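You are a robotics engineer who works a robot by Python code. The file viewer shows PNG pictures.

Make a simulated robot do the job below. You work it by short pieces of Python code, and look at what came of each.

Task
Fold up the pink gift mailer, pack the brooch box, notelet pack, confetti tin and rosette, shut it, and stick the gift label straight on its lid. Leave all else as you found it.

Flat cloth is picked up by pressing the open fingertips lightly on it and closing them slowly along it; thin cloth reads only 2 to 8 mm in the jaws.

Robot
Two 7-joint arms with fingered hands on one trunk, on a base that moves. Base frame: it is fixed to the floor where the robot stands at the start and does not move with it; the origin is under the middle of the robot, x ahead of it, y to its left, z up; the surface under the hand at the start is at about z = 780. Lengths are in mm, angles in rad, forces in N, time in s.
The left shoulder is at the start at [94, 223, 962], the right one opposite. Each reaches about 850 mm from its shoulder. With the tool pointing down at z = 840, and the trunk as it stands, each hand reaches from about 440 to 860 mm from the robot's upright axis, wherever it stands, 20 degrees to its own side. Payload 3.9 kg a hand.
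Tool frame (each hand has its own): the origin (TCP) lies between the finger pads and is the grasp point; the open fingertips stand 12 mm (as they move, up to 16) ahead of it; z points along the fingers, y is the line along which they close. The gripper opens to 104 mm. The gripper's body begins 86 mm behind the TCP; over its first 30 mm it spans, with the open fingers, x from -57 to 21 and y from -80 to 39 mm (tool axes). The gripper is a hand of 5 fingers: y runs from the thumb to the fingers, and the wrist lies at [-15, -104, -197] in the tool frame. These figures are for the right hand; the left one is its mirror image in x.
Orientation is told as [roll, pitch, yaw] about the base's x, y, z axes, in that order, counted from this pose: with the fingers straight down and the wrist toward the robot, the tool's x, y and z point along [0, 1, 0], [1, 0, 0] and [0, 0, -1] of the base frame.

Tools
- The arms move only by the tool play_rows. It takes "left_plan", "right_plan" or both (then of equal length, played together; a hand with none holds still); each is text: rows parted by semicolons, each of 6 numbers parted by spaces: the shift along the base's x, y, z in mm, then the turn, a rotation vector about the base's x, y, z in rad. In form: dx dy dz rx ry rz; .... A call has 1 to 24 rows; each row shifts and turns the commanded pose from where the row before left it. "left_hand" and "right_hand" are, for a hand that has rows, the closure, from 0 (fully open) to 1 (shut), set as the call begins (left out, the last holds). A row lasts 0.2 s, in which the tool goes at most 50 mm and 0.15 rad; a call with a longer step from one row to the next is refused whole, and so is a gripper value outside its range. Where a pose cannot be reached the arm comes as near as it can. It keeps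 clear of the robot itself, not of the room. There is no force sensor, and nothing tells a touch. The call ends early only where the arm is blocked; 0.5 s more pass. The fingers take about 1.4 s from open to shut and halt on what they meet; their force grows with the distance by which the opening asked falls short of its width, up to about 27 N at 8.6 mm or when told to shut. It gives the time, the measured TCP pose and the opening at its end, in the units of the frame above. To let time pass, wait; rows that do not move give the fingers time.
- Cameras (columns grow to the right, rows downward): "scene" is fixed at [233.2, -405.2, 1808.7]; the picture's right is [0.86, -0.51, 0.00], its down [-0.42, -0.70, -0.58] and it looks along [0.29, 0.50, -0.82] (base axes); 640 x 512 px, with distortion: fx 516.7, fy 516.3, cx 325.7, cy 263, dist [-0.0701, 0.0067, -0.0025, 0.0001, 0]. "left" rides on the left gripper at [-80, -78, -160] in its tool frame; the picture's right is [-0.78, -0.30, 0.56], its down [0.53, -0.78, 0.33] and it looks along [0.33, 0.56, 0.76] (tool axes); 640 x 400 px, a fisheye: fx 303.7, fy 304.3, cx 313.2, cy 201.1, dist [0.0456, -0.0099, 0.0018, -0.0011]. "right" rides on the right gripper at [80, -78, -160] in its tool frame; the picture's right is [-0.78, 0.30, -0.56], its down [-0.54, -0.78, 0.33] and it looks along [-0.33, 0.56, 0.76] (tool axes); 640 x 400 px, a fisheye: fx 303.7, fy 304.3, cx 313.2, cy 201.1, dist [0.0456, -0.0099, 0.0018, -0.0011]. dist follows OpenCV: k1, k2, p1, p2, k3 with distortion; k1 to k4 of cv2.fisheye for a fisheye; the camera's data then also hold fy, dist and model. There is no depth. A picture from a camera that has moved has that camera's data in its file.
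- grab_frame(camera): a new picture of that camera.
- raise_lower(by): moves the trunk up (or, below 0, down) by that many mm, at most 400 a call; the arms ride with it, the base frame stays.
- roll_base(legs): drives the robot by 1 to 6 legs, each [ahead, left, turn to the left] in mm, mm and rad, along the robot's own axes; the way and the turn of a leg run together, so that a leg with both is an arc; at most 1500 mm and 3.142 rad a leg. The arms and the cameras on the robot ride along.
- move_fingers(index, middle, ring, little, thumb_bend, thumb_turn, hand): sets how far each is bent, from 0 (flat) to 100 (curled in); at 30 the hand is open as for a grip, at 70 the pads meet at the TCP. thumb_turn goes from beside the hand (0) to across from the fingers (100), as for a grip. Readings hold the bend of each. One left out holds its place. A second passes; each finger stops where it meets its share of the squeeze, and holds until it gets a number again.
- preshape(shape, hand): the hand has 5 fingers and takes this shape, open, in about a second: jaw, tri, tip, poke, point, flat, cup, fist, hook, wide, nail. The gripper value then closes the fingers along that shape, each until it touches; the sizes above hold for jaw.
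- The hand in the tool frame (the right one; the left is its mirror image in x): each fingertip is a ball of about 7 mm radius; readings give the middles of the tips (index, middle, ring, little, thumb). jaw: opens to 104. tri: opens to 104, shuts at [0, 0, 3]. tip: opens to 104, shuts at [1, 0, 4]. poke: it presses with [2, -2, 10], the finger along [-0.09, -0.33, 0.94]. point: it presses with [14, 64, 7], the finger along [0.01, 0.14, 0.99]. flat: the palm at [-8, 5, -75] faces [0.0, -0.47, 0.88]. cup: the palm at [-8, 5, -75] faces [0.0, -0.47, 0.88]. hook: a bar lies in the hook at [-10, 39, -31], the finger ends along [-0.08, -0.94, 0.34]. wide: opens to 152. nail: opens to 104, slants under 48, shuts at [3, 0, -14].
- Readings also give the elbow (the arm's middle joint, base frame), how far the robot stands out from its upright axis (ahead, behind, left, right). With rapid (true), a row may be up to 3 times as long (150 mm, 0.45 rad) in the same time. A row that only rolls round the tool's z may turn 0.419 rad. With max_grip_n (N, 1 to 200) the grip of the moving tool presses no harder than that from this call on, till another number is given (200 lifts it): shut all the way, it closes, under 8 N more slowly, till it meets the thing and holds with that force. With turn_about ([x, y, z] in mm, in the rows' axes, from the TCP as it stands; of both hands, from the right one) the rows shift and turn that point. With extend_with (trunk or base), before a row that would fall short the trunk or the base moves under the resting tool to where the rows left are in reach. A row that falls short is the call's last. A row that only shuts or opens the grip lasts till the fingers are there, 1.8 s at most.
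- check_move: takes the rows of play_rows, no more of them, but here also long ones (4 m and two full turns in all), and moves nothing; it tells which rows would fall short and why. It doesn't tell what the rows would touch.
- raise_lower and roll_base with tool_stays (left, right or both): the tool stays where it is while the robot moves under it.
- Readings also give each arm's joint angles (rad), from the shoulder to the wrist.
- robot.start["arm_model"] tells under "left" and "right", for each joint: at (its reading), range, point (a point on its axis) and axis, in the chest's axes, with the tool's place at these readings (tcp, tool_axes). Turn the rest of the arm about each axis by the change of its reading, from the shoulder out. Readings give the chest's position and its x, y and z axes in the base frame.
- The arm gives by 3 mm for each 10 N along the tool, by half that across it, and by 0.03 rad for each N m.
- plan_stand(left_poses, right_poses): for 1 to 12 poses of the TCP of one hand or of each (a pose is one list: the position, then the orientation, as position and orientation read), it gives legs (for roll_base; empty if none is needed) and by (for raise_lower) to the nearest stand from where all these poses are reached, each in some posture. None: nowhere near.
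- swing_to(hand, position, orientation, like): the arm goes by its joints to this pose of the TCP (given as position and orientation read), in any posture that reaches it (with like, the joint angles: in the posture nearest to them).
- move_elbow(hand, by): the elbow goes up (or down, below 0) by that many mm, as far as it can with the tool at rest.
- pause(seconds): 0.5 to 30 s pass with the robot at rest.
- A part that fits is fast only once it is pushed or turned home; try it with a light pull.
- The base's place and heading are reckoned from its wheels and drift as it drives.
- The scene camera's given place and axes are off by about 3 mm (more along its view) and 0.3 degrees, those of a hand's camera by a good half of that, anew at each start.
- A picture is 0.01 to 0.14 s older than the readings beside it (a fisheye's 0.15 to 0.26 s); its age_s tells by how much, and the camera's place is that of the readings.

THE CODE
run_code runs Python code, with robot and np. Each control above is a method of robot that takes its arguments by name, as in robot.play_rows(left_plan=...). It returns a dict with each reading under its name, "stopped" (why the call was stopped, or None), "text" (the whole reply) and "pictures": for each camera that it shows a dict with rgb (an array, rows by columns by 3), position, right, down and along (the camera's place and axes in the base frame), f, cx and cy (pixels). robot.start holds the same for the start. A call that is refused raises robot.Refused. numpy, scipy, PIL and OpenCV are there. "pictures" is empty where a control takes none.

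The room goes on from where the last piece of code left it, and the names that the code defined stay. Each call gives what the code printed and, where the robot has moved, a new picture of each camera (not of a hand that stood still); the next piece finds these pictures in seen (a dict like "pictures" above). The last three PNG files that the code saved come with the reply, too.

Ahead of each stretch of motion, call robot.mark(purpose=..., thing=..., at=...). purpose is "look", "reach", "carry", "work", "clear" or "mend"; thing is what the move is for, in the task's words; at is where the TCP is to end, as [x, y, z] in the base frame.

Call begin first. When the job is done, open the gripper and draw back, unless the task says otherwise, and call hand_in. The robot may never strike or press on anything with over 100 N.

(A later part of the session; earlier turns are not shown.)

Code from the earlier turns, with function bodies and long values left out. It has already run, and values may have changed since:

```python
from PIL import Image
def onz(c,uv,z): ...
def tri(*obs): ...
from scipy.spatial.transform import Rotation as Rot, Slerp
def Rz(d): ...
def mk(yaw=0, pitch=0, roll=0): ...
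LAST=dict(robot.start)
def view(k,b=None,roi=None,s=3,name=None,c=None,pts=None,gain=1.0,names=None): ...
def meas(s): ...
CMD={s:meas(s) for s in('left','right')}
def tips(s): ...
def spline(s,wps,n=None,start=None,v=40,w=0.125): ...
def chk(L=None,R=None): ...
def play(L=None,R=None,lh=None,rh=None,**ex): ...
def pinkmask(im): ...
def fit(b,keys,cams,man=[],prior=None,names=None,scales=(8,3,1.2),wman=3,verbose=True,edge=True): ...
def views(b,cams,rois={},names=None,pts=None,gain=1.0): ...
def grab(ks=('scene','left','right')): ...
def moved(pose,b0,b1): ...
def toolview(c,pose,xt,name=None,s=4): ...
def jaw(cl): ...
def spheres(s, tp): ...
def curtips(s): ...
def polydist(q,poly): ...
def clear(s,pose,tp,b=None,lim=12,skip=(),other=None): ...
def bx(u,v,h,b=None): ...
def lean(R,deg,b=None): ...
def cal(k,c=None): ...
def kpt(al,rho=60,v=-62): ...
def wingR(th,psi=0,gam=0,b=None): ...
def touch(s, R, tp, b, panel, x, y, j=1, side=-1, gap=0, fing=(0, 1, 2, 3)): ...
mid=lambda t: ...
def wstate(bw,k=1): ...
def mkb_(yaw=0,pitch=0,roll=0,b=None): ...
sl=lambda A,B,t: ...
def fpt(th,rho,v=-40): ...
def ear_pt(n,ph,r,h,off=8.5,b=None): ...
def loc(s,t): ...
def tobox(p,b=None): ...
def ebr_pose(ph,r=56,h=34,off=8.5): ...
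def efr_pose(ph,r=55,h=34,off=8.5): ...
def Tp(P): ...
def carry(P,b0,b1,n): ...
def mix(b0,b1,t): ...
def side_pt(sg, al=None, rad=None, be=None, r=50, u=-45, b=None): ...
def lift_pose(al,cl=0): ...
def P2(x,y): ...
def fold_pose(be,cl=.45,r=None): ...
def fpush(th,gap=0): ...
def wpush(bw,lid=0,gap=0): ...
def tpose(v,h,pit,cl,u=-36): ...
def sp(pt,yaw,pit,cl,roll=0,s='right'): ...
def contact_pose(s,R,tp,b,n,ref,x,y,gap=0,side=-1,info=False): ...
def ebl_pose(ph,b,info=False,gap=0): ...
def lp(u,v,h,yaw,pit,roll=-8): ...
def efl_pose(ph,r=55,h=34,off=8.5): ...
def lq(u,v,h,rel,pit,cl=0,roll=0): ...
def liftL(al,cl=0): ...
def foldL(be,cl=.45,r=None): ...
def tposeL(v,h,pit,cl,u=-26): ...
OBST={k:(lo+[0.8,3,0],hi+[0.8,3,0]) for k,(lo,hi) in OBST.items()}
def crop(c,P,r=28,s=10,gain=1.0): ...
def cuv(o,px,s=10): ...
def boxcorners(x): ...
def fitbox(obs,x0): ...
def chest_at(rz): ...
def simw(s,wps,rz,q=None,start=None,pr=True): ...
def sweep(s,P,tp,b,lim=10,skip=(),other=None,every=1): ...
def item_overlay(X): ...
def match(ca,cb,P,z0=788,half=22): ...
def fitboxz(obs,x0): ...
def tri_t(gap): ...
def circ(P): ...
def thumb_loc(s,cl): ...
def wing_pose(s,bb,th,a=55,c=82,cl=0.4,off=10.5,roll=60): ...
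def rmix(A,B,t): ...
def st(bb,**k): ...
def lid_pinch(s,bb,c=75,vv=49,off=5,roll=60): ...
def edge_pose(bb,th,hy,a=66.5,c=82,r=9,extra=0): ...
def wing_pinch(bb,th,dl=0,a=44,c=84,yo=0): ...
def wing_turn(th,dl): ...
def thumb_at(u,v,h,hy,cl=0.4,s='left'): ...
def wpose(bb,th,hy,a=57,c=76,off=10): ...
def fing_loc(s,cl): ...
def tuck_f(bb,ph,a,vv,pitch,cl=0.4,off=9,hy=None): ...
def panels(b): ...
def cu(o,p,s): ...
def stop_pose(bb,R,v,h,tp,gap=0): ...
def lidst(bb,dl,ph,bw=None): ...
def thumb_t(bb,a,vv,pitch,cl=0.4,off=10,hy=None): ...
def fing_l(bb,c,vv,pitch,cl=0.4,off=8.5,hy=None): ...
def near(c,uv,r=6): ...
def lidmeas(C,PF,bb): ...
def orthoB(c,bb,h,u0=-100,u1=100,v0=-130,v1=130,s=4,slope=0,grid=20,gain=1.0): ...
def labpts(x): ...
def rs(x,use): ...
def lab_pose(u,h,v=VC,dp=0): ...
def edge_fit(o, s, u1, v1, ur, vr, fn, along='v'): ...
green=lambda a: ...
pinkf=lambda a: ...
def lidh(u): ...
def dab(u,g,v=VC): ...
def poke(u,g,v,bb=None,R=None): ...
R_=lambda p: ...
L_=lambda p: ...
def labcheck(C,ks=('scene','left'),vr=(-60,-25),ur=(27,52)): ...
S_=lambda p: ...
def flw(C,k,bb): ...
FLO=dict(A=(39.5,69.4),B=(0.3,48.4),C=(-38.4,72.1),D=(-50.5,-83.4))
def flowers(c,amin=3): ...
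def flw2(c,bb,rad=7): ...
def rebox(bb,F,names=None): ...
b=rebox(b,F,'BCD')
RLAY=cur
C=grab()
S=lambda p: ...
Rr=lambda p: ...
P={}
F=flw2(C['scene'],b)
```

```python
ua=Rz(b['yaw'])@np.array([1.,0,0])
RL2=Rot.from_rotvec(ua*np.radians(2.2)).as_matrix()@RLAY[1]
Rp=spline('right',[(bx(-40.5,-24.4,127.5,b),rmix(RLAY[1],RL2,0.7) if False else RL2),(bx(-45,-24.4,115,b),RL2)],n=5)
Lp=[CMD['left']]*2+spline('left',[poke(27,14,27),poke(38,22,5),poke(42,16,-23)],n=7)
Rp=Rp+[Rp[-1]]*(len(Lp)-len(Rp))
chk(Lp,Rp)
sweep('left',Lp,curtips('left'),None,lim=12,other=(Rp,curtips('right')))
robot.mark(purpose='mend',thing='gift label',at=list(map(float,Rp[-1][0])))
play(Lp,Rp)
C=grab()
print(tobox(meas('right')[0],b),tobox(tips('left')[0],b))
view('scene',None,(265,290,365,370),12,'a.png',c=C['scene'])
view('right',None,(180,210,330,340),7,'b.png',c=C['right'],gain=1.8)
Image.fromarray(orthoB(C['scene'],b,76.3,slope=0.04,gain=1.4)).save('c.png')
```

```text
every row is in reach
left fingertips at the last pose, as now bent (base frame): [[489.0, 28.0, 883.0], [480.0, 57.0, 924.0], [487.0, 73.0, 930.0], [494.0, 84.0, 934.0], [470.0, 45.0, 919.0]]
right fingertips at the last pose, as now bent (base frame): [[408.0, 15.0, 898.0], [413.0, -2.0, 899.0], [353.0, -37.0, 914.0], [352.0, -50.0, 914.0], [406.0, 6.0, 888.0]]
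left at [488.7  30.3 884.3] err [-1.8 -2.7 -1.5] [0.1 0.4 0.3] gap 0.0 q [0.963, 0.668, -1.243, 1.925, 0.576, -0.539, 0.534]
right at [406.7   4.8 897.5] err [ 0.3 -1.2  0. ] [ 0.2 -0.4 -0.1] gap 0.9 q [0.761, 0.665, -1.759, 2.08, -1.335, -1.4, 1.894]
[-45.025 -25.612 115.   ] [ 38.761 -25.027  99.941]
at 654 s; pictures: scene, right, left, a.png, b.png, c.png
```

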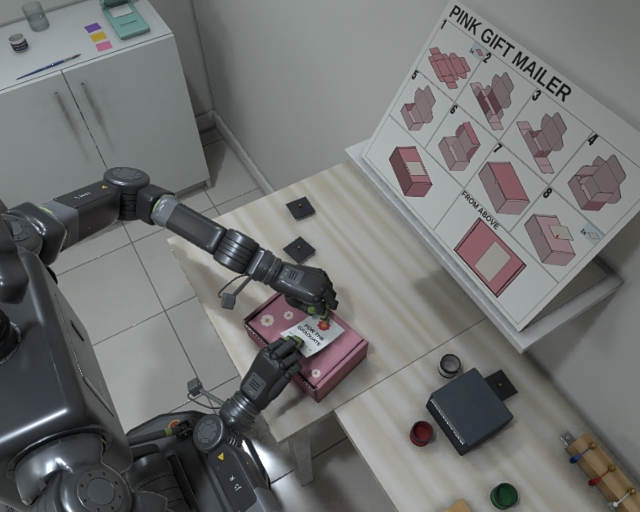

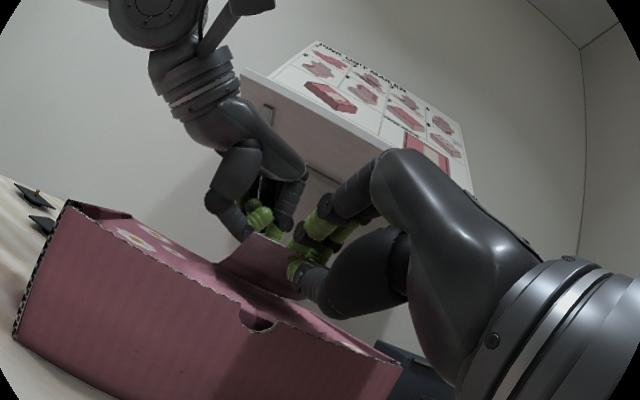

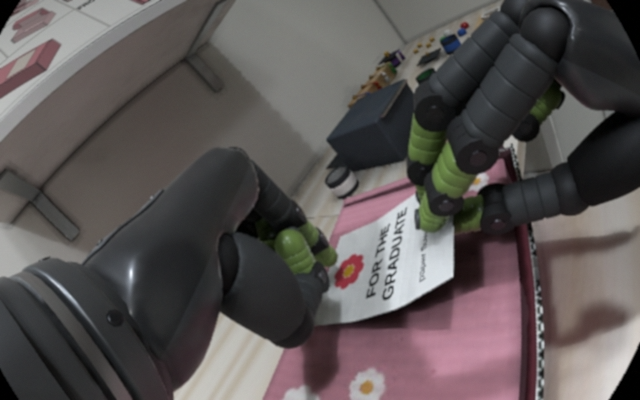

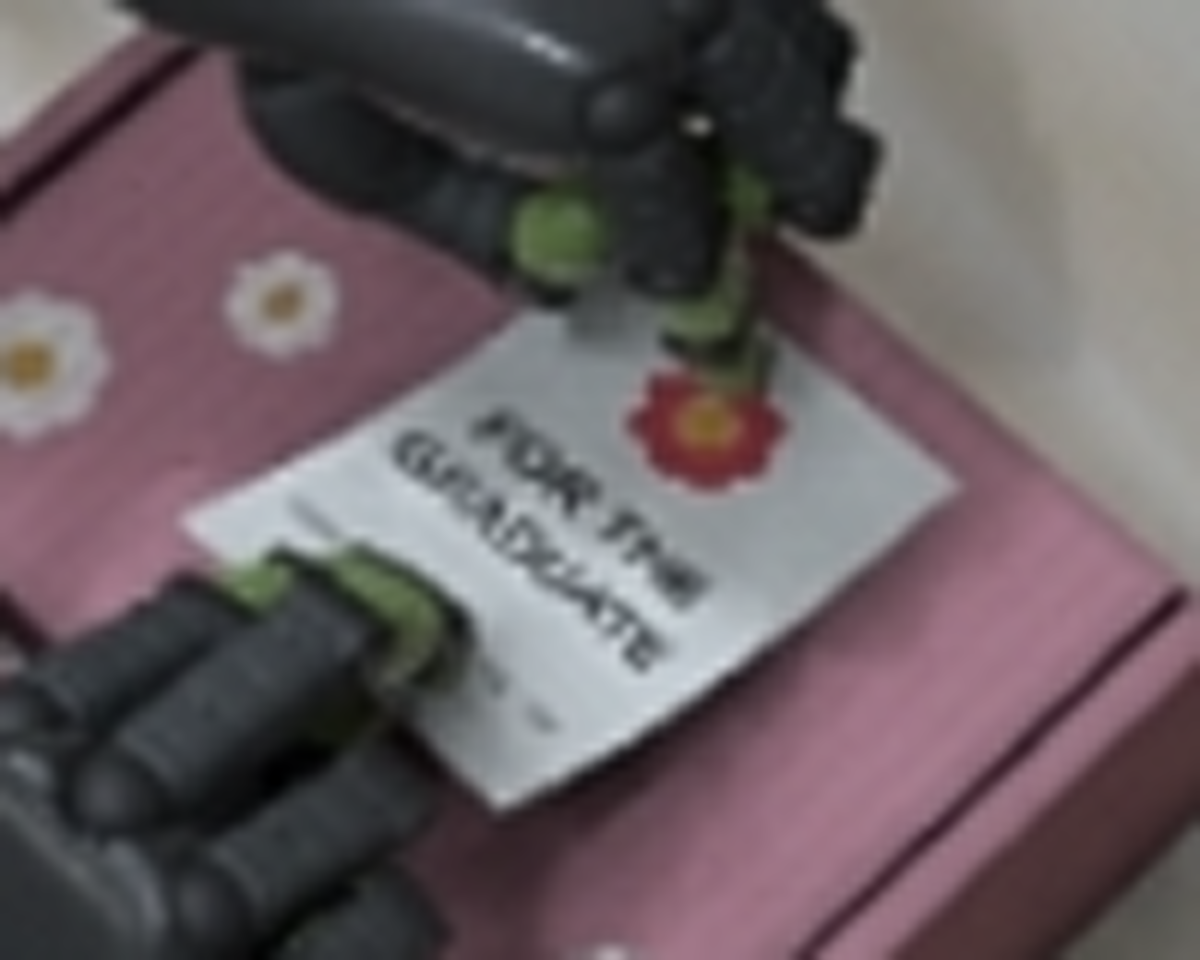

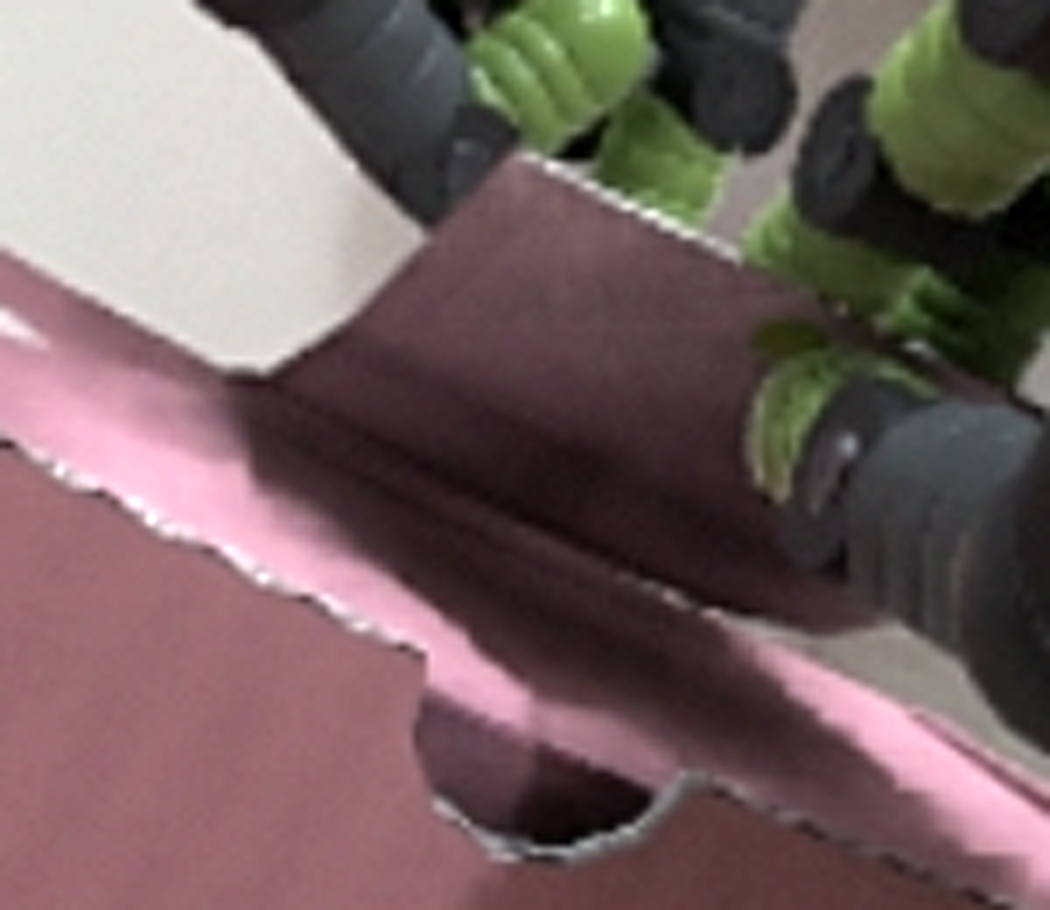

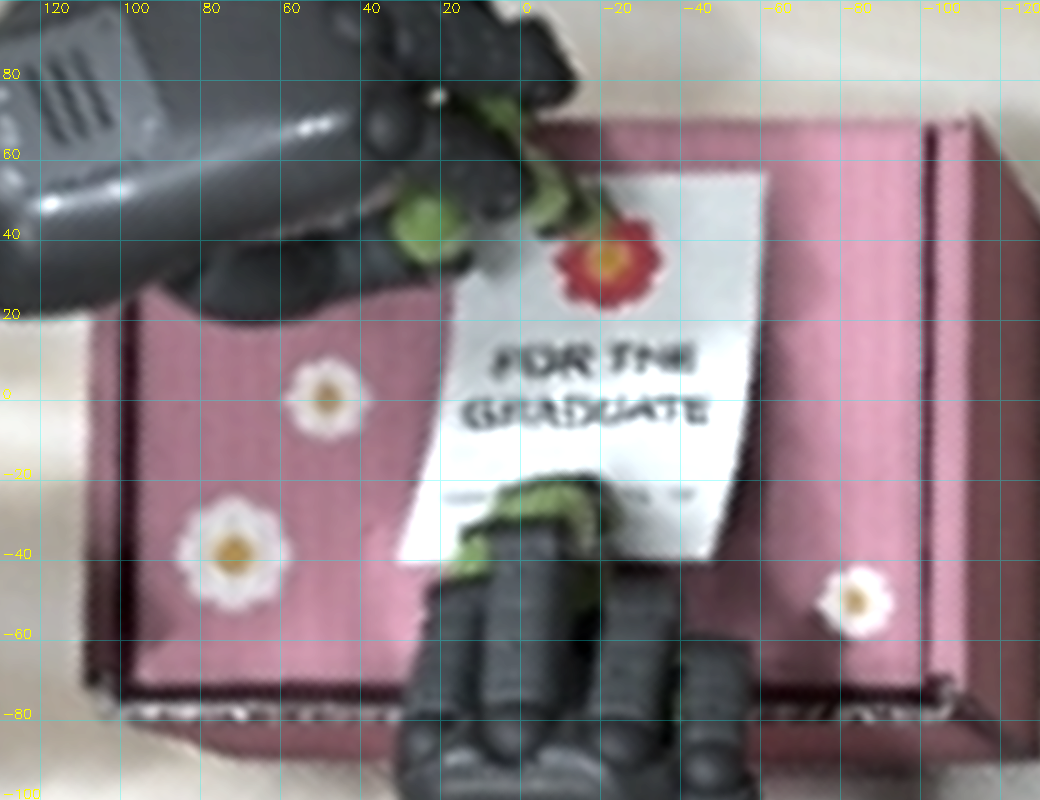

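```python
labcheck(C,('scene','left'))
F=flw2(C['scene'],b); rebox(b,F,'BCD')
Image.fromarray(orthoB(C['left'],b,76.3,slope=0.04,gain=1.4)).save('a.png')
view('left',None,(260,150,500,360),5,'b.png',c=C['left'],gain=1.4)
print(tobox(tips('left'),b).round(1), lidh(39))
```

```text
scene far (56.7, 1.19) right (-60.2, -2.58) lid back (70.2, 0.63)
left far (54.3, 3.9) right (-68.9, 13.78) lid back (69.5, -7.07)
box shift [ 0.1 -0.3] turn 0.18 res 0.09
[[ 38.8 -25.   99.9]
 [ 38.1   5.3 141.4]
 [ 50.3  19.3 147.3]
 [ 59.3  28.5 151.5]
 [ 26.7  -3.8 135.4]] 77.682
at 654 s; pictures: a.png, b.png
```

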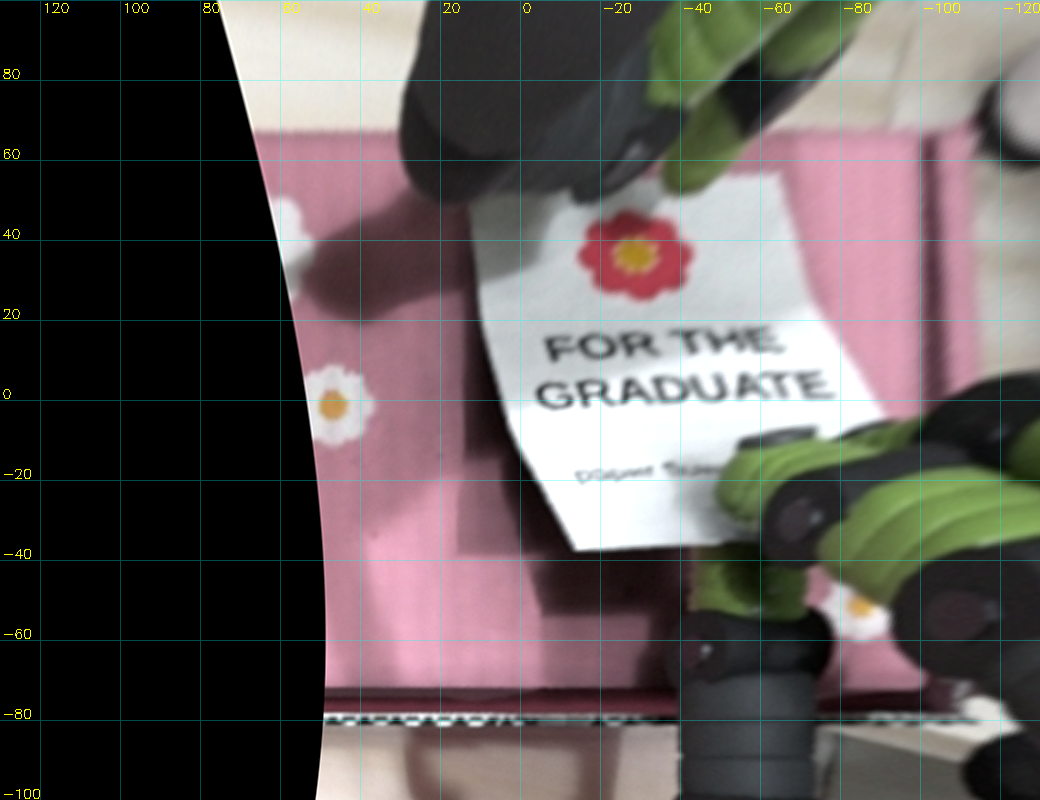

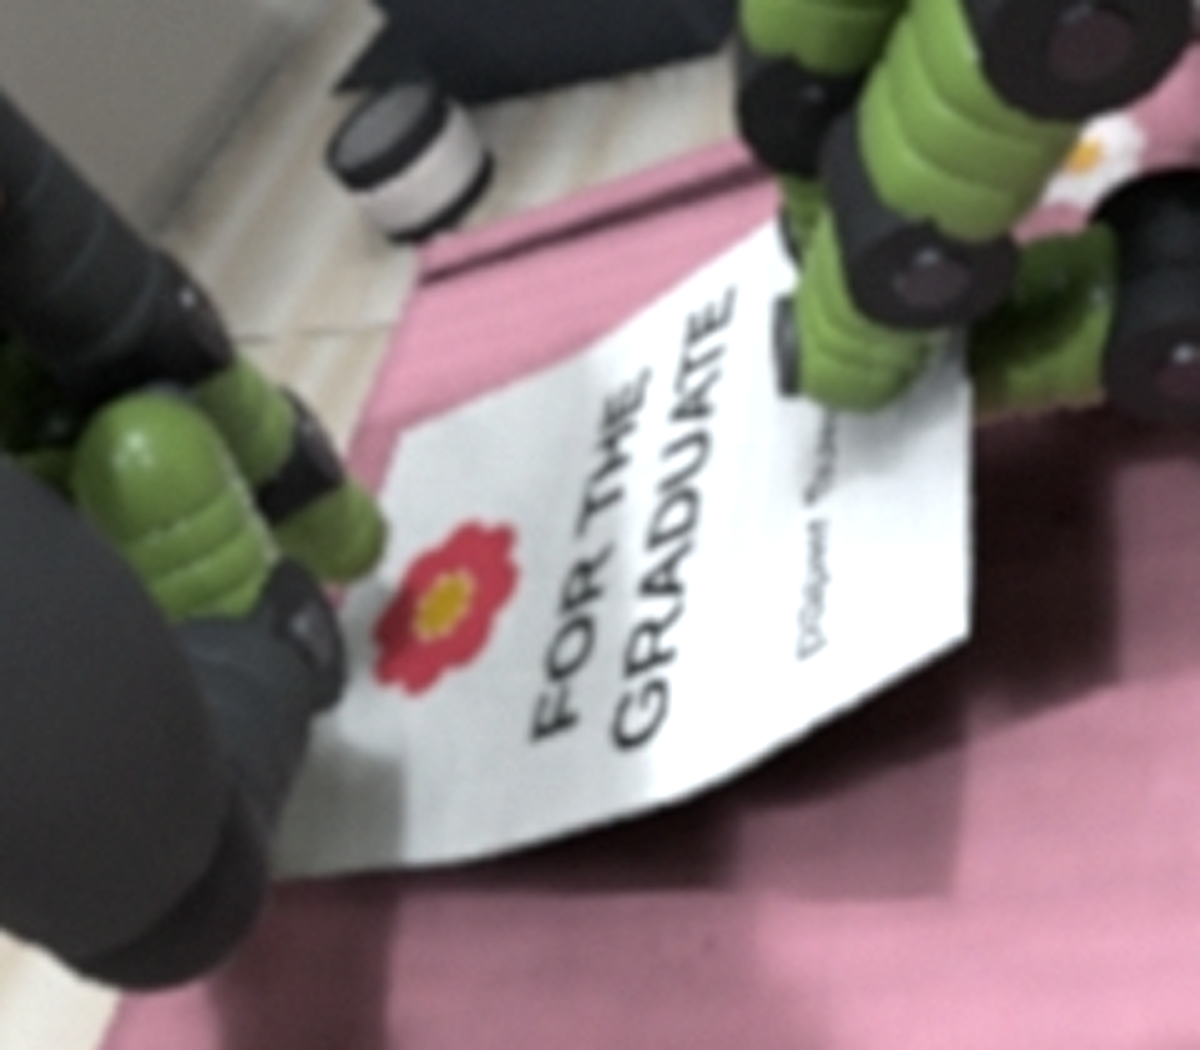

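```python
gs=[10,6,3.5,1.5,-0.5,-2.5,-4.5,-4.5,-4.5]
Lp=[poke(41,g,-23.5) for g in gs]
p0=CMD['right'][0]
Rp=[(p0+t*(ua*2.0+np.array([0,0,-1.0])),RL2) for t in (0,0,0.2,0.7,1,1,1,1,1)]
robot.mark(purpose='work',thing='gift label',at=list(map(float,Lp[-1][0])))
play(Lp,Rp)
C=grab()
print(tobox(meas('right')[0],b),tobox(tips('left')[0],b),LAST['left_bend'])
labcheck(C,('scene',))
F=flw2(C['scene'],b); rebox(b,F,'BCD')
Image.fromarray(orthoB(C['scene'],b,76.3,slope=0.04,gain=1.4)).save('a.png')
Image.fromarray(orthoB(C['left'],b,76.3,slope=0.04,gain=1.4)).save('b.png')
view('right',None,(180,210,330,340),7,'c.png',c=C['right'],gain=1.8)
```

```text
left at [489.4  30.4 868.4] err [-0.3 -1.8  3.2] [-0.1  0.3  0.2] gap 0.0 q [0.929, 0.654, -1.243, 1.894, 0.545, -0.506, 0.525]
right at [408.7   6.4 894.9] err [ 0.4 -0.1 -1.6] [ 0.2 -0.4 -0.1] gap 0.8 q [0.761, 0.663, -1.758, 2.072, -1.333, -1.396, 1.899]
[-42.679 -24.584 112.4  ] [ 40.427 -25.566  83.24 ] [71.0, 93.0, 95.0, 96.0, 100.0, 100.0]
scene far (55.4, 0.01) right (-62.0, -0.19) lid back (70.5, 0.91)
box shift [ 0.6 -0.3] turn 0.18 res 0.19
at 656 s; pictures: scene, left, a.png, b.png, c.png
```

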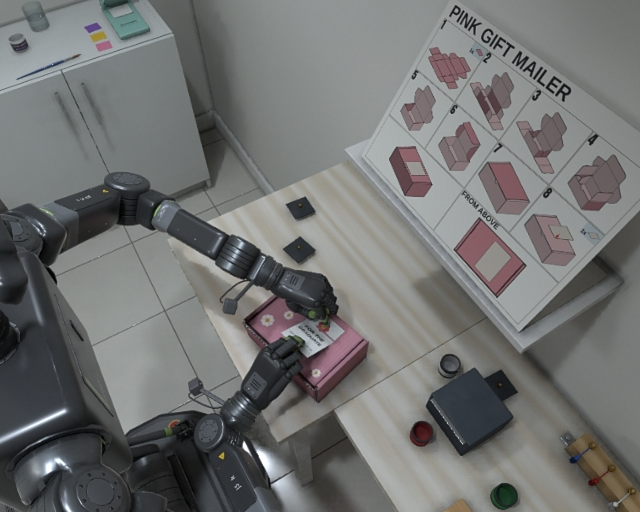

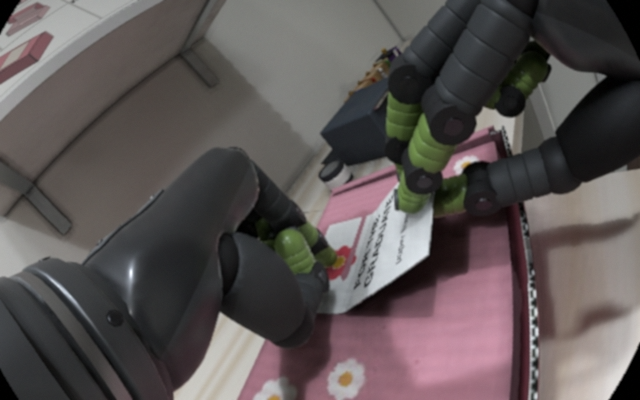

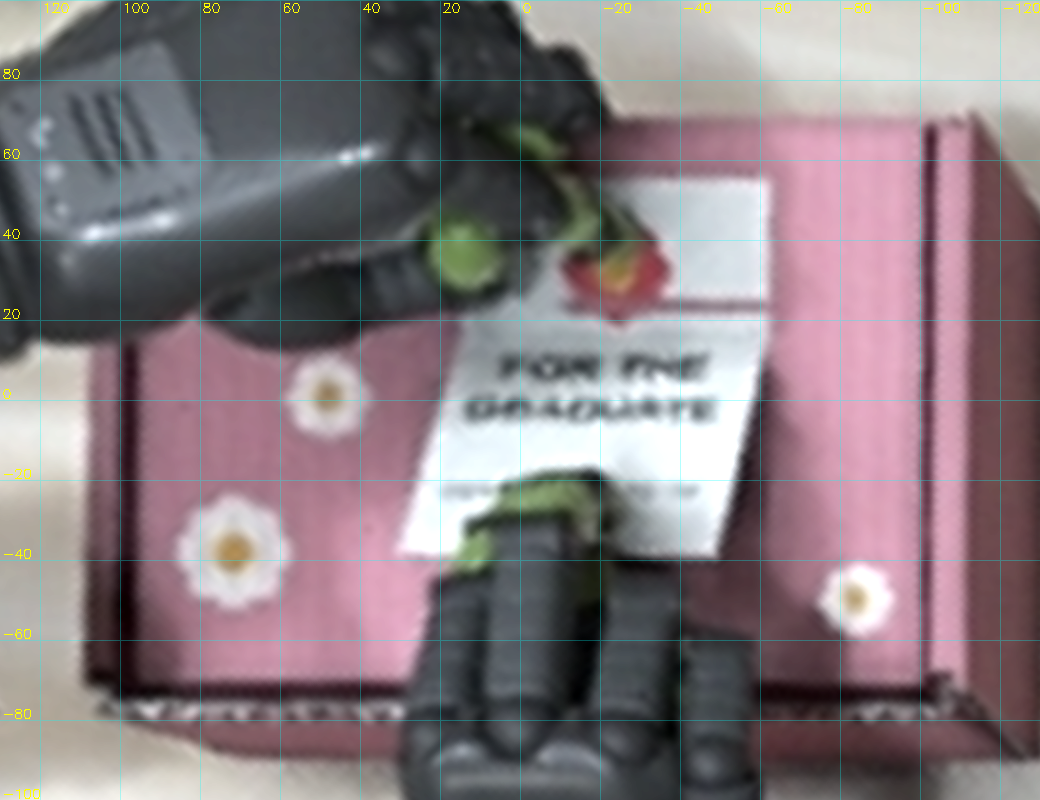

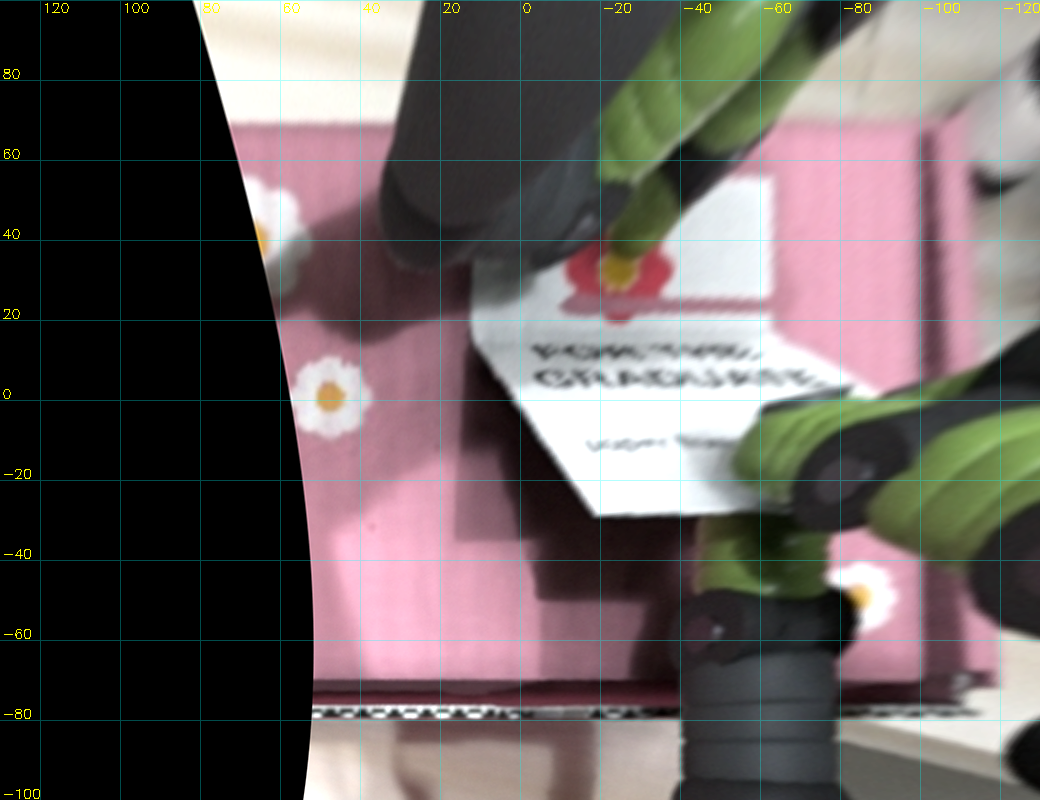

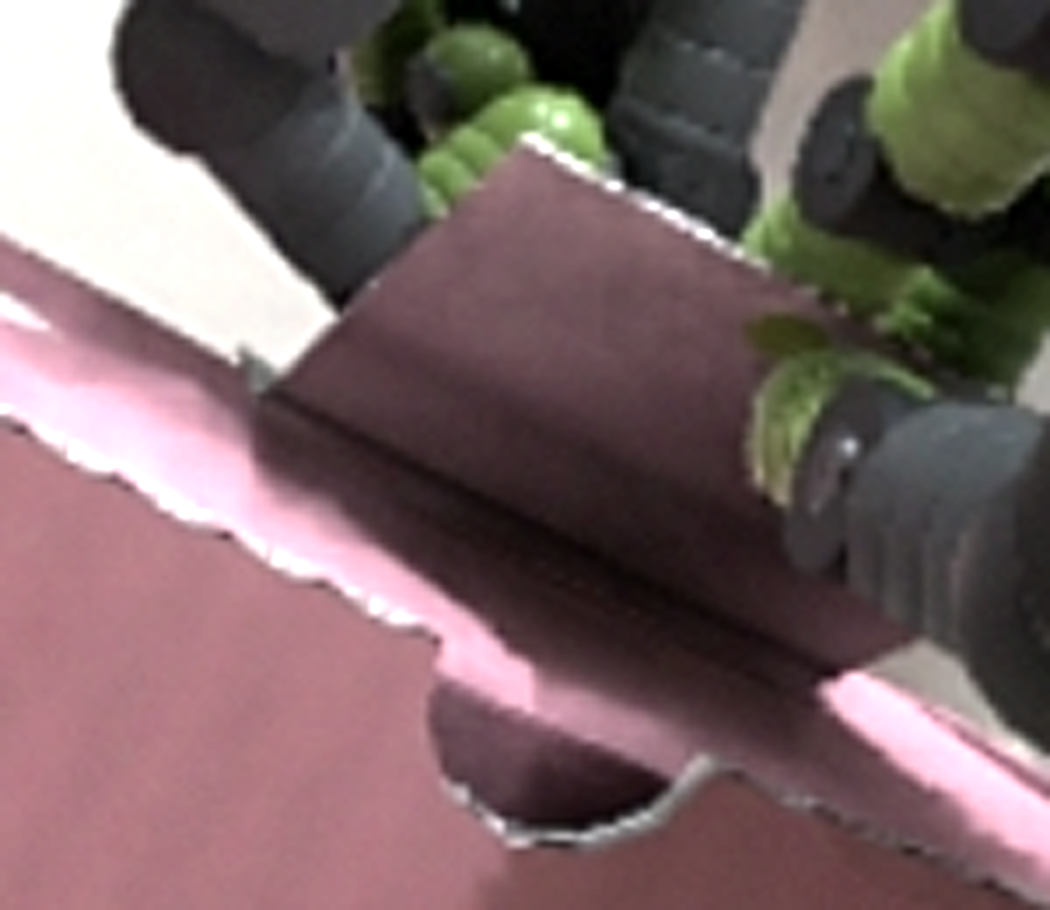

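```python
print(clear('right',meas('right'),tri_t(22),b,lim=15))
robot.mark(purpose='clear',thing='gift label',at=list(map(float,CMD['right'][0])))
p0=CMD['right'][0]
play(None,[(p0+[0,0,dz],RL2) for dz in (0,0,0,0.7,1.4,2.0,2.0)],rh=0.8)
C=grab()
print(tobox(tips('right'),b).round(1),LAST['right_bend'])
view('left',None,(260,130,560,360),4,'a.png',c=C['left'],gain=1.4)
view('right',None,(180,190,360,360),6,'b.png',c=C['right'],gain=1.8)
```

```text
fw:t 3; lid:t 6,tT 9; tuck:t 8
left at [489.4  30.1 868.4] err [-0.3 -2.1  3.2] [-0.1  0.3  0.2] gap 0.0 q [0.929, 0.653, -1.243, 1.894, 0.545, -0.506, 0.525]
right at [407.3   6.6 896.8] err [-1.   0.1 -1.7] [ 0.2 -0.4 -0.1] gap 20.7 q [0.759, 0.663, -1.756, 2.079, -1.333, -1.398, 1.892]
[[ -34.5  -16.6  130.6]
 [ -33.6  -33.7  128.9]
 [ -97.4  -52.2  124.6]
 [-104.1  -62.2  126.3]
 [ -48.   -23.9   95.4]] [61.0, 63.0, 95.0, 96.0, 62.0, 100.0]
at 659 s; pictures: scene, right, a.png, b.png
```

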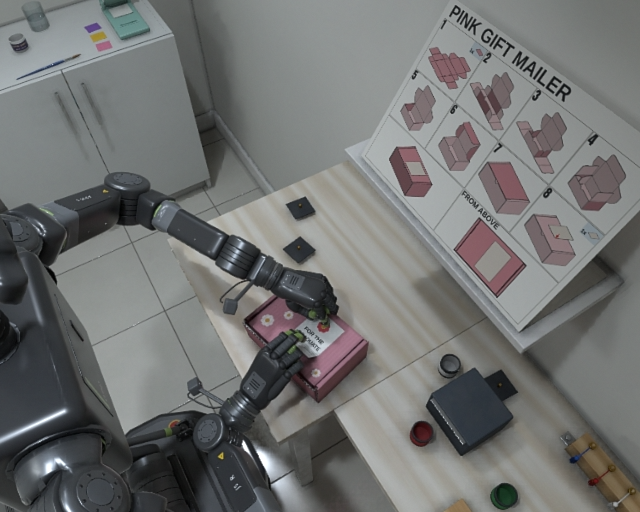

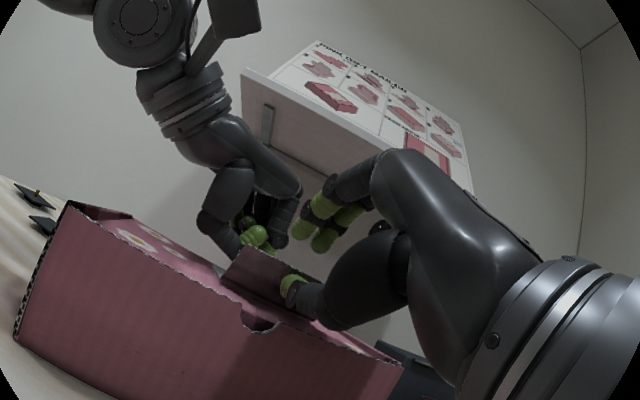

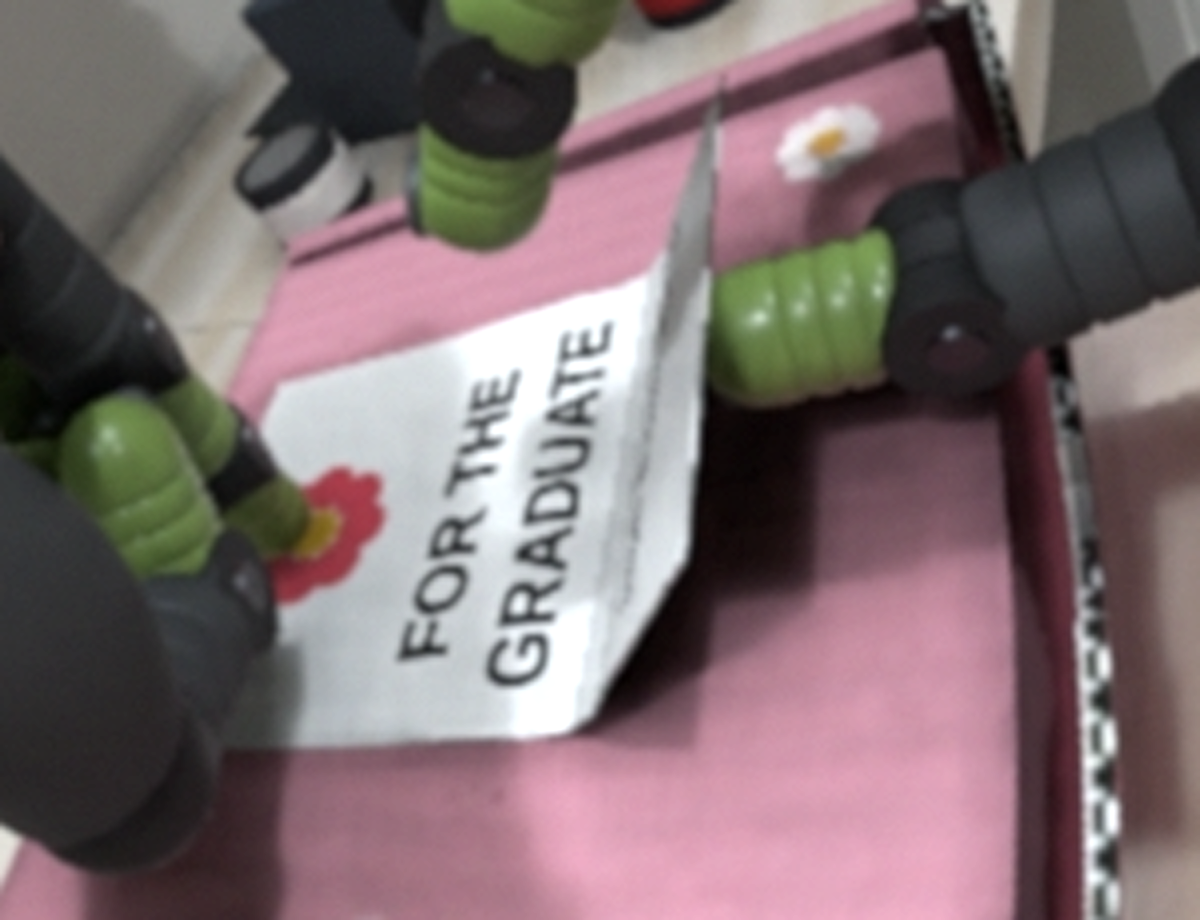

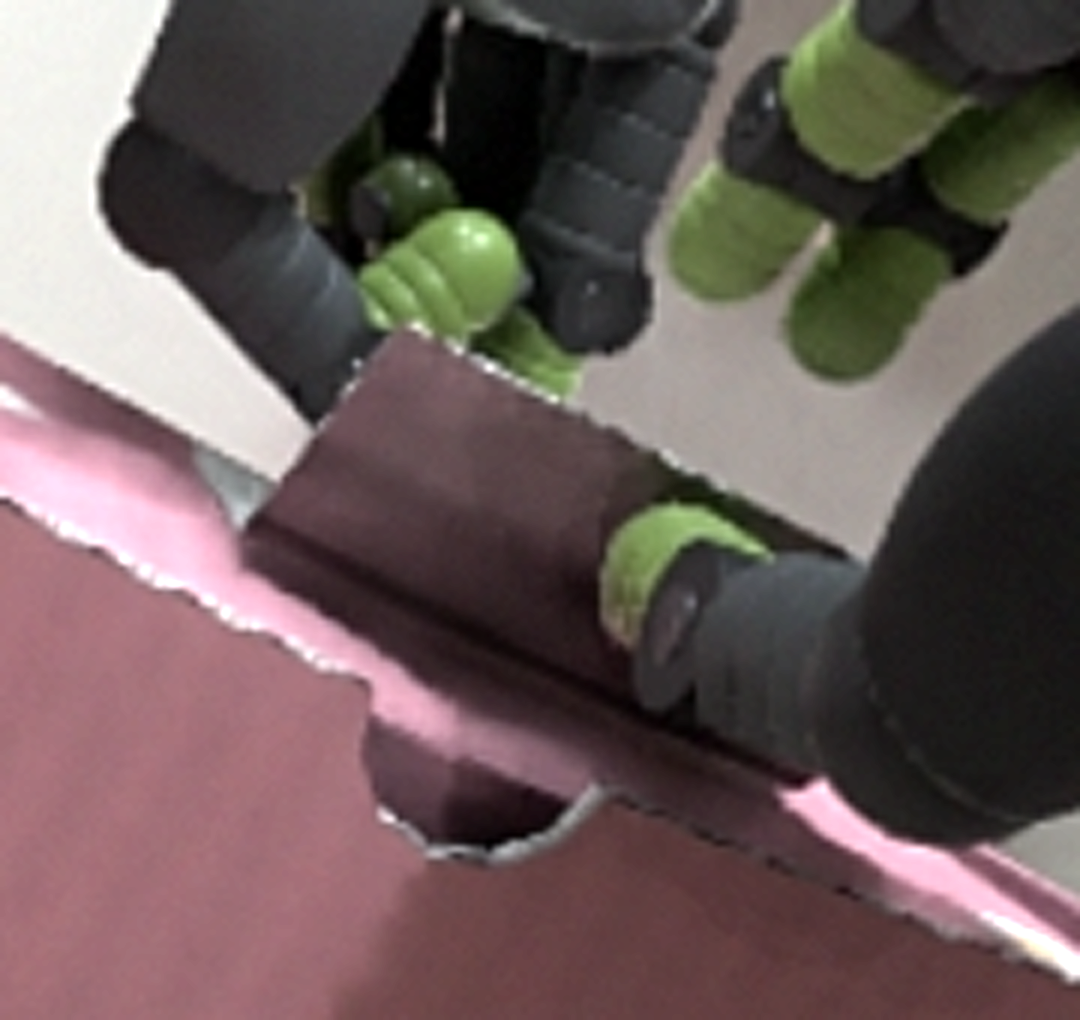

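```python
p0=CMD['right'][0]
Rp=[(p0-ua*d+[0,0,d*0.08],RL2) for d in (2,5,8,11,14,17,19)]
robot.mark(purpose='clear',thing='gift label',at=list(map(float,Rp[-1][0])))
play(None,Rp)
C=grab()
print(tobox(tips('right'),b).round(1),LAST['right_bend'])
labcheck(C,('scene',))
F=flw2(C['scene'],b); rebox(b,F,'BCD')
view('left',None,(260,130,560,360),4,'a.png',c=C['left'],gain=1.4)
view('right',None,(180,190,360,360),6,'b.png',c=C['right'],gain=1.8)
Image.fromarray(orthoB(C['scene'],b,76.3,slope=0.04,gain=1.4)).save('c.png')
```

```text
left at [489.5  28.5 867.5] err [-0.2 -3.7  2.3] [-0.1  0.2  0.3] gap 0.0 q [0.929, 0.653, -1.243, 1.892, 0.543, -0.506, 0.525]
right at [393.1   1.8 899.4] err [ 3.1  0.2 -0.6] [ 0.2 -0.4 -0.2] gap 20.2 q [0.731, 0.682, -1.766, 2.121, -1.365, -1.414, 1.869]
[[ -49.4  -17.6  133.2]
 [ -48.6  -34.7  131.5]
 [-112.3  -53.1  127.2]
 [-119.1  -63.1  128.9]
 [ -62.1  -24.5   98.4]] [61.0, 63.0, 95.0, 96.0, 62.0, 100.0]
scene far (55.2, 0.38) right (-62.0, 0.27) lid back (70.2, 0.81)
box shift [ 0.5 -0.2] turn 0.15 res 0.17
at 662 s; pictures: scene, right, a.png, b.png, c.png
```

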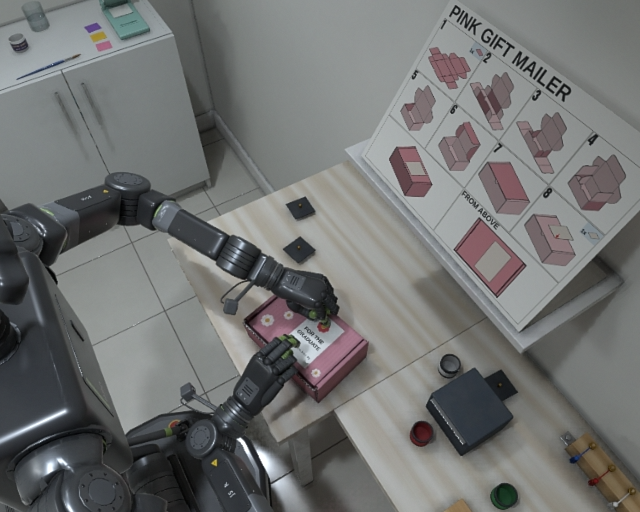

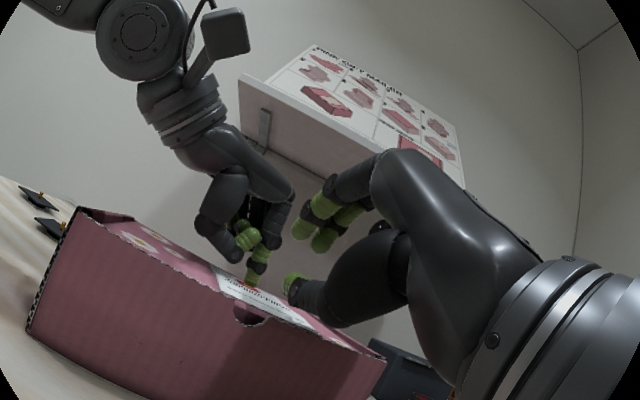

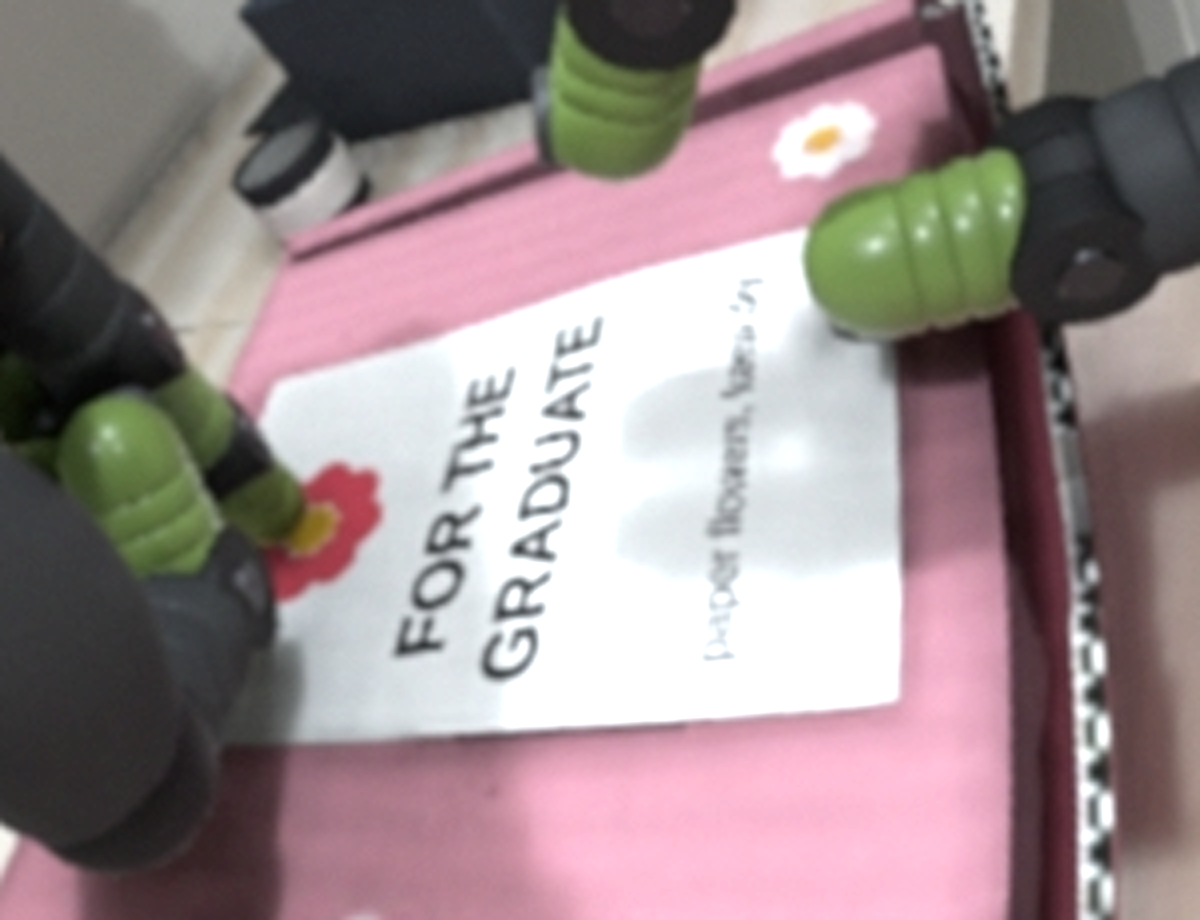

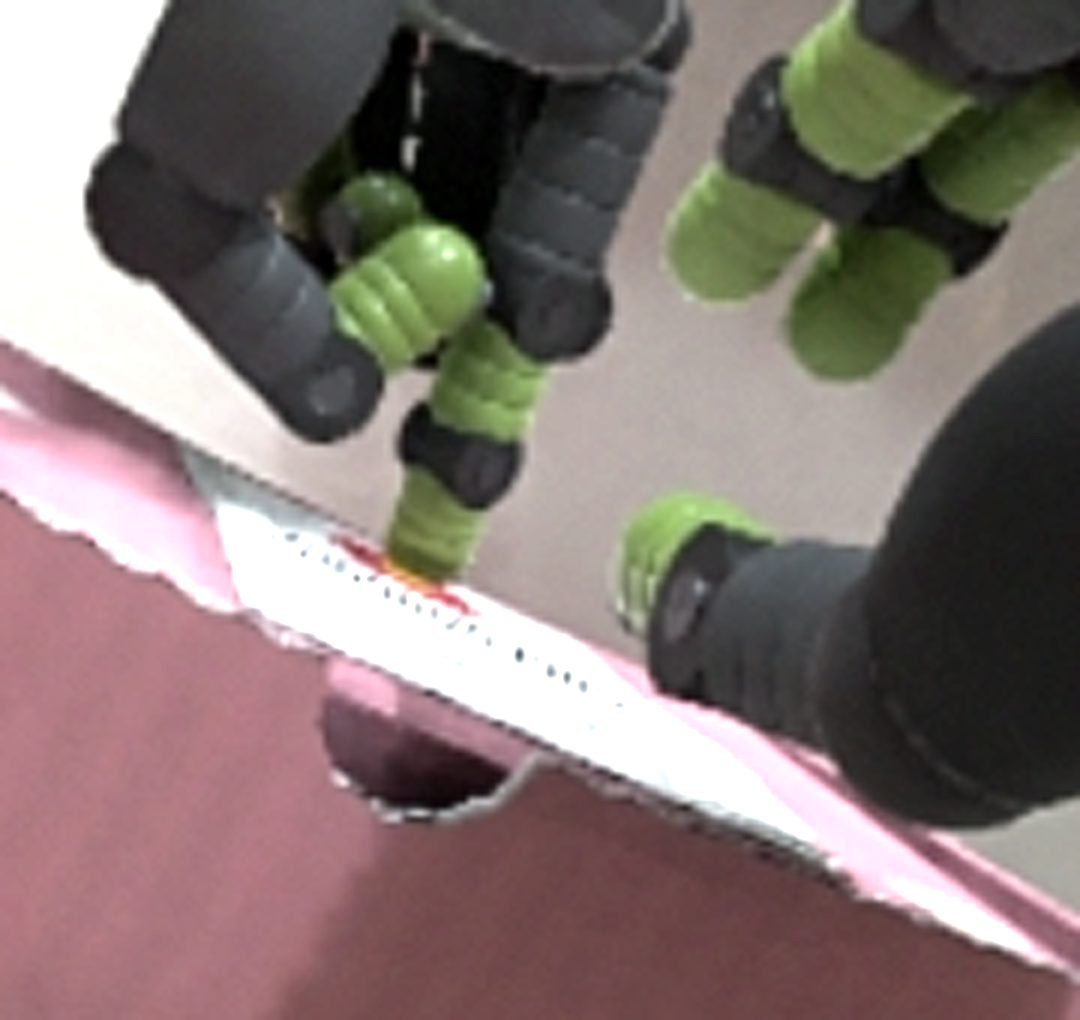

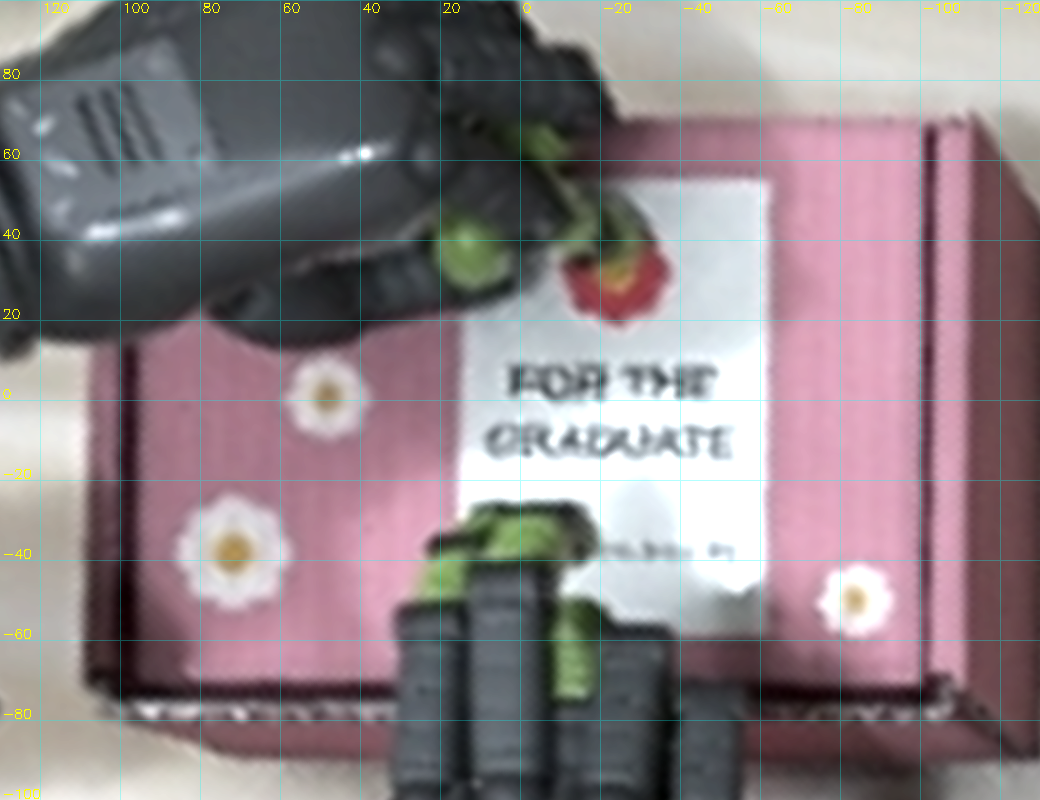

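```python
b=rebox(b,F,'BCD')
RE=mk(5,66,0)
Rp=spline('right',[((392,-18,914),RL2),((415,-110,918),mk(13,69,0)),((432,-210,920),mk(8,68,0)),((440,-300,935),RE)],v=38)
print(len(Rp))
def dab(a,c,gp=-4.5,hold=2):
    # from pressed at a=(u,v) to pressed at c
    m=((a[0]+c[0])/2,(a[1]+c[1])/2)
    return [poke(a[0],3,a[1]),poke(a[0]*0.85+c[0]*0.15,9,a[1]*0.85+c[1]*0.15),poke(a[0]*0.25+c[0]*0.75,11,a[1]*0.25+c[1]*0.75),poke(c[0],7,c[1]),poke(c[0],1,c[1]),poke(c[0],gp,c[1])]+[poke(c[0],gp,c[1])]*hold
pts=[(41,-23.5),(-4,-23),(-42,-23),(-47,-50),(-2,-51),(43,-51),(43,4),(-2,4),(-47,4)]
L1=[poke(41,2,-24),poke(40,8,-24)]+spline('left',[poke(25,15,-23.5),poke(0,12,-23),poke(-4,7,-23)],start=poke(40,8,-24),n=max(5,len(Rp)-4))+[poke(-4,1,-23)]+[poke(-4,-4.5,-23)]*3
Rp=Rp+[Rp[-1]]*(len(L1)-len(Rp))
chk(L1,Rp)
sweep('left',L1,curtips('left'),None,lim=25,other=(Rp,curtips('right')))
sweep('right',Rp,curtips('right'),b,lim=15)
print(clear('right',Rp[-1],tri_t(104),b,lim=60))
L2=[]
for a,c_ in zip(pts[1:],pts[2:]): L2+=dab(a,c_)
chk(L1+L2,Rp)
sweep('left',L2,curtips('left'),b,lim=8,skip=('lid',))
print(OBST)
```

```text
box shift [ 0.5 -0.2] turn 0.15 res 0.17
9
every row is in reach
left fingertips at the last pose, as now bent (base frame): [[445.0, 17.0, 860.0], [436.0, 45.0, 902.0], [444.0, 61.0, 908.0], [450.0, 72.0, 912.0], [426.0, 33.0, 897.0]]
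right fingertips at the last pose, as now bent (base frame): [[450.0, -291.0, 949.0], [452.0, -308.0, 948.0], [389.0, -329.0, 950.0], [384.0, -341.0, 952.0], [436.0, -300.0, 917.0]]

every row is in reach
left fingertips at the last pose, as now bent (base frame): [[396.0, 31.0, 858.0], [388.0, 60.0, 900.0], [395.0, 76.0, 906.0], [401.0, 87.0, 910.0], [378.0, 48.0, 895.0]]
right fingertips at the last pose, as now bent (base frame): [[450.0, -291.0, 950.0], [452.0, -308.0, 949.0], [389.0, -330.0, 950.0], [384.0, -341.0, 952.0], [436.0, -300.0, 917.0]]
{'table': (array([ 286.7, -107.1,  745. ]), array([848.7, 479.9, 780. ])), 'table2': (array([ 423.7, -900.1,  745. ]), array([ 848.7, -107.1,  780. ])), 'shelf': (array([ 635.7, -280.1, 1118. ]), array([ 858.7,  339.9, 1600. ])), 'wall': (array([ 848.7, -900.1,    0. ]), array([ 898.7,  899.9, 2000. ])), 'cap1': (array([518.7, 237.9, 780. ]), array([590.7, 304.9, 803. ])), 'cap2': (array([593.7, 359.9, 780. ]), array([658.7, 424.9, 803. ])), 'redjar': (array([ 521., -269.,  780.]), array([ 566., -224.,  814.])), 'whitejar': (array([ 653., -182.,  780.]), array([ 699., -133.,  816.])), 'disp': (array([ 579., -322.,  780.]), array([ 698., -201.,  854.]))}
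at 662 s; pictures: scene
```

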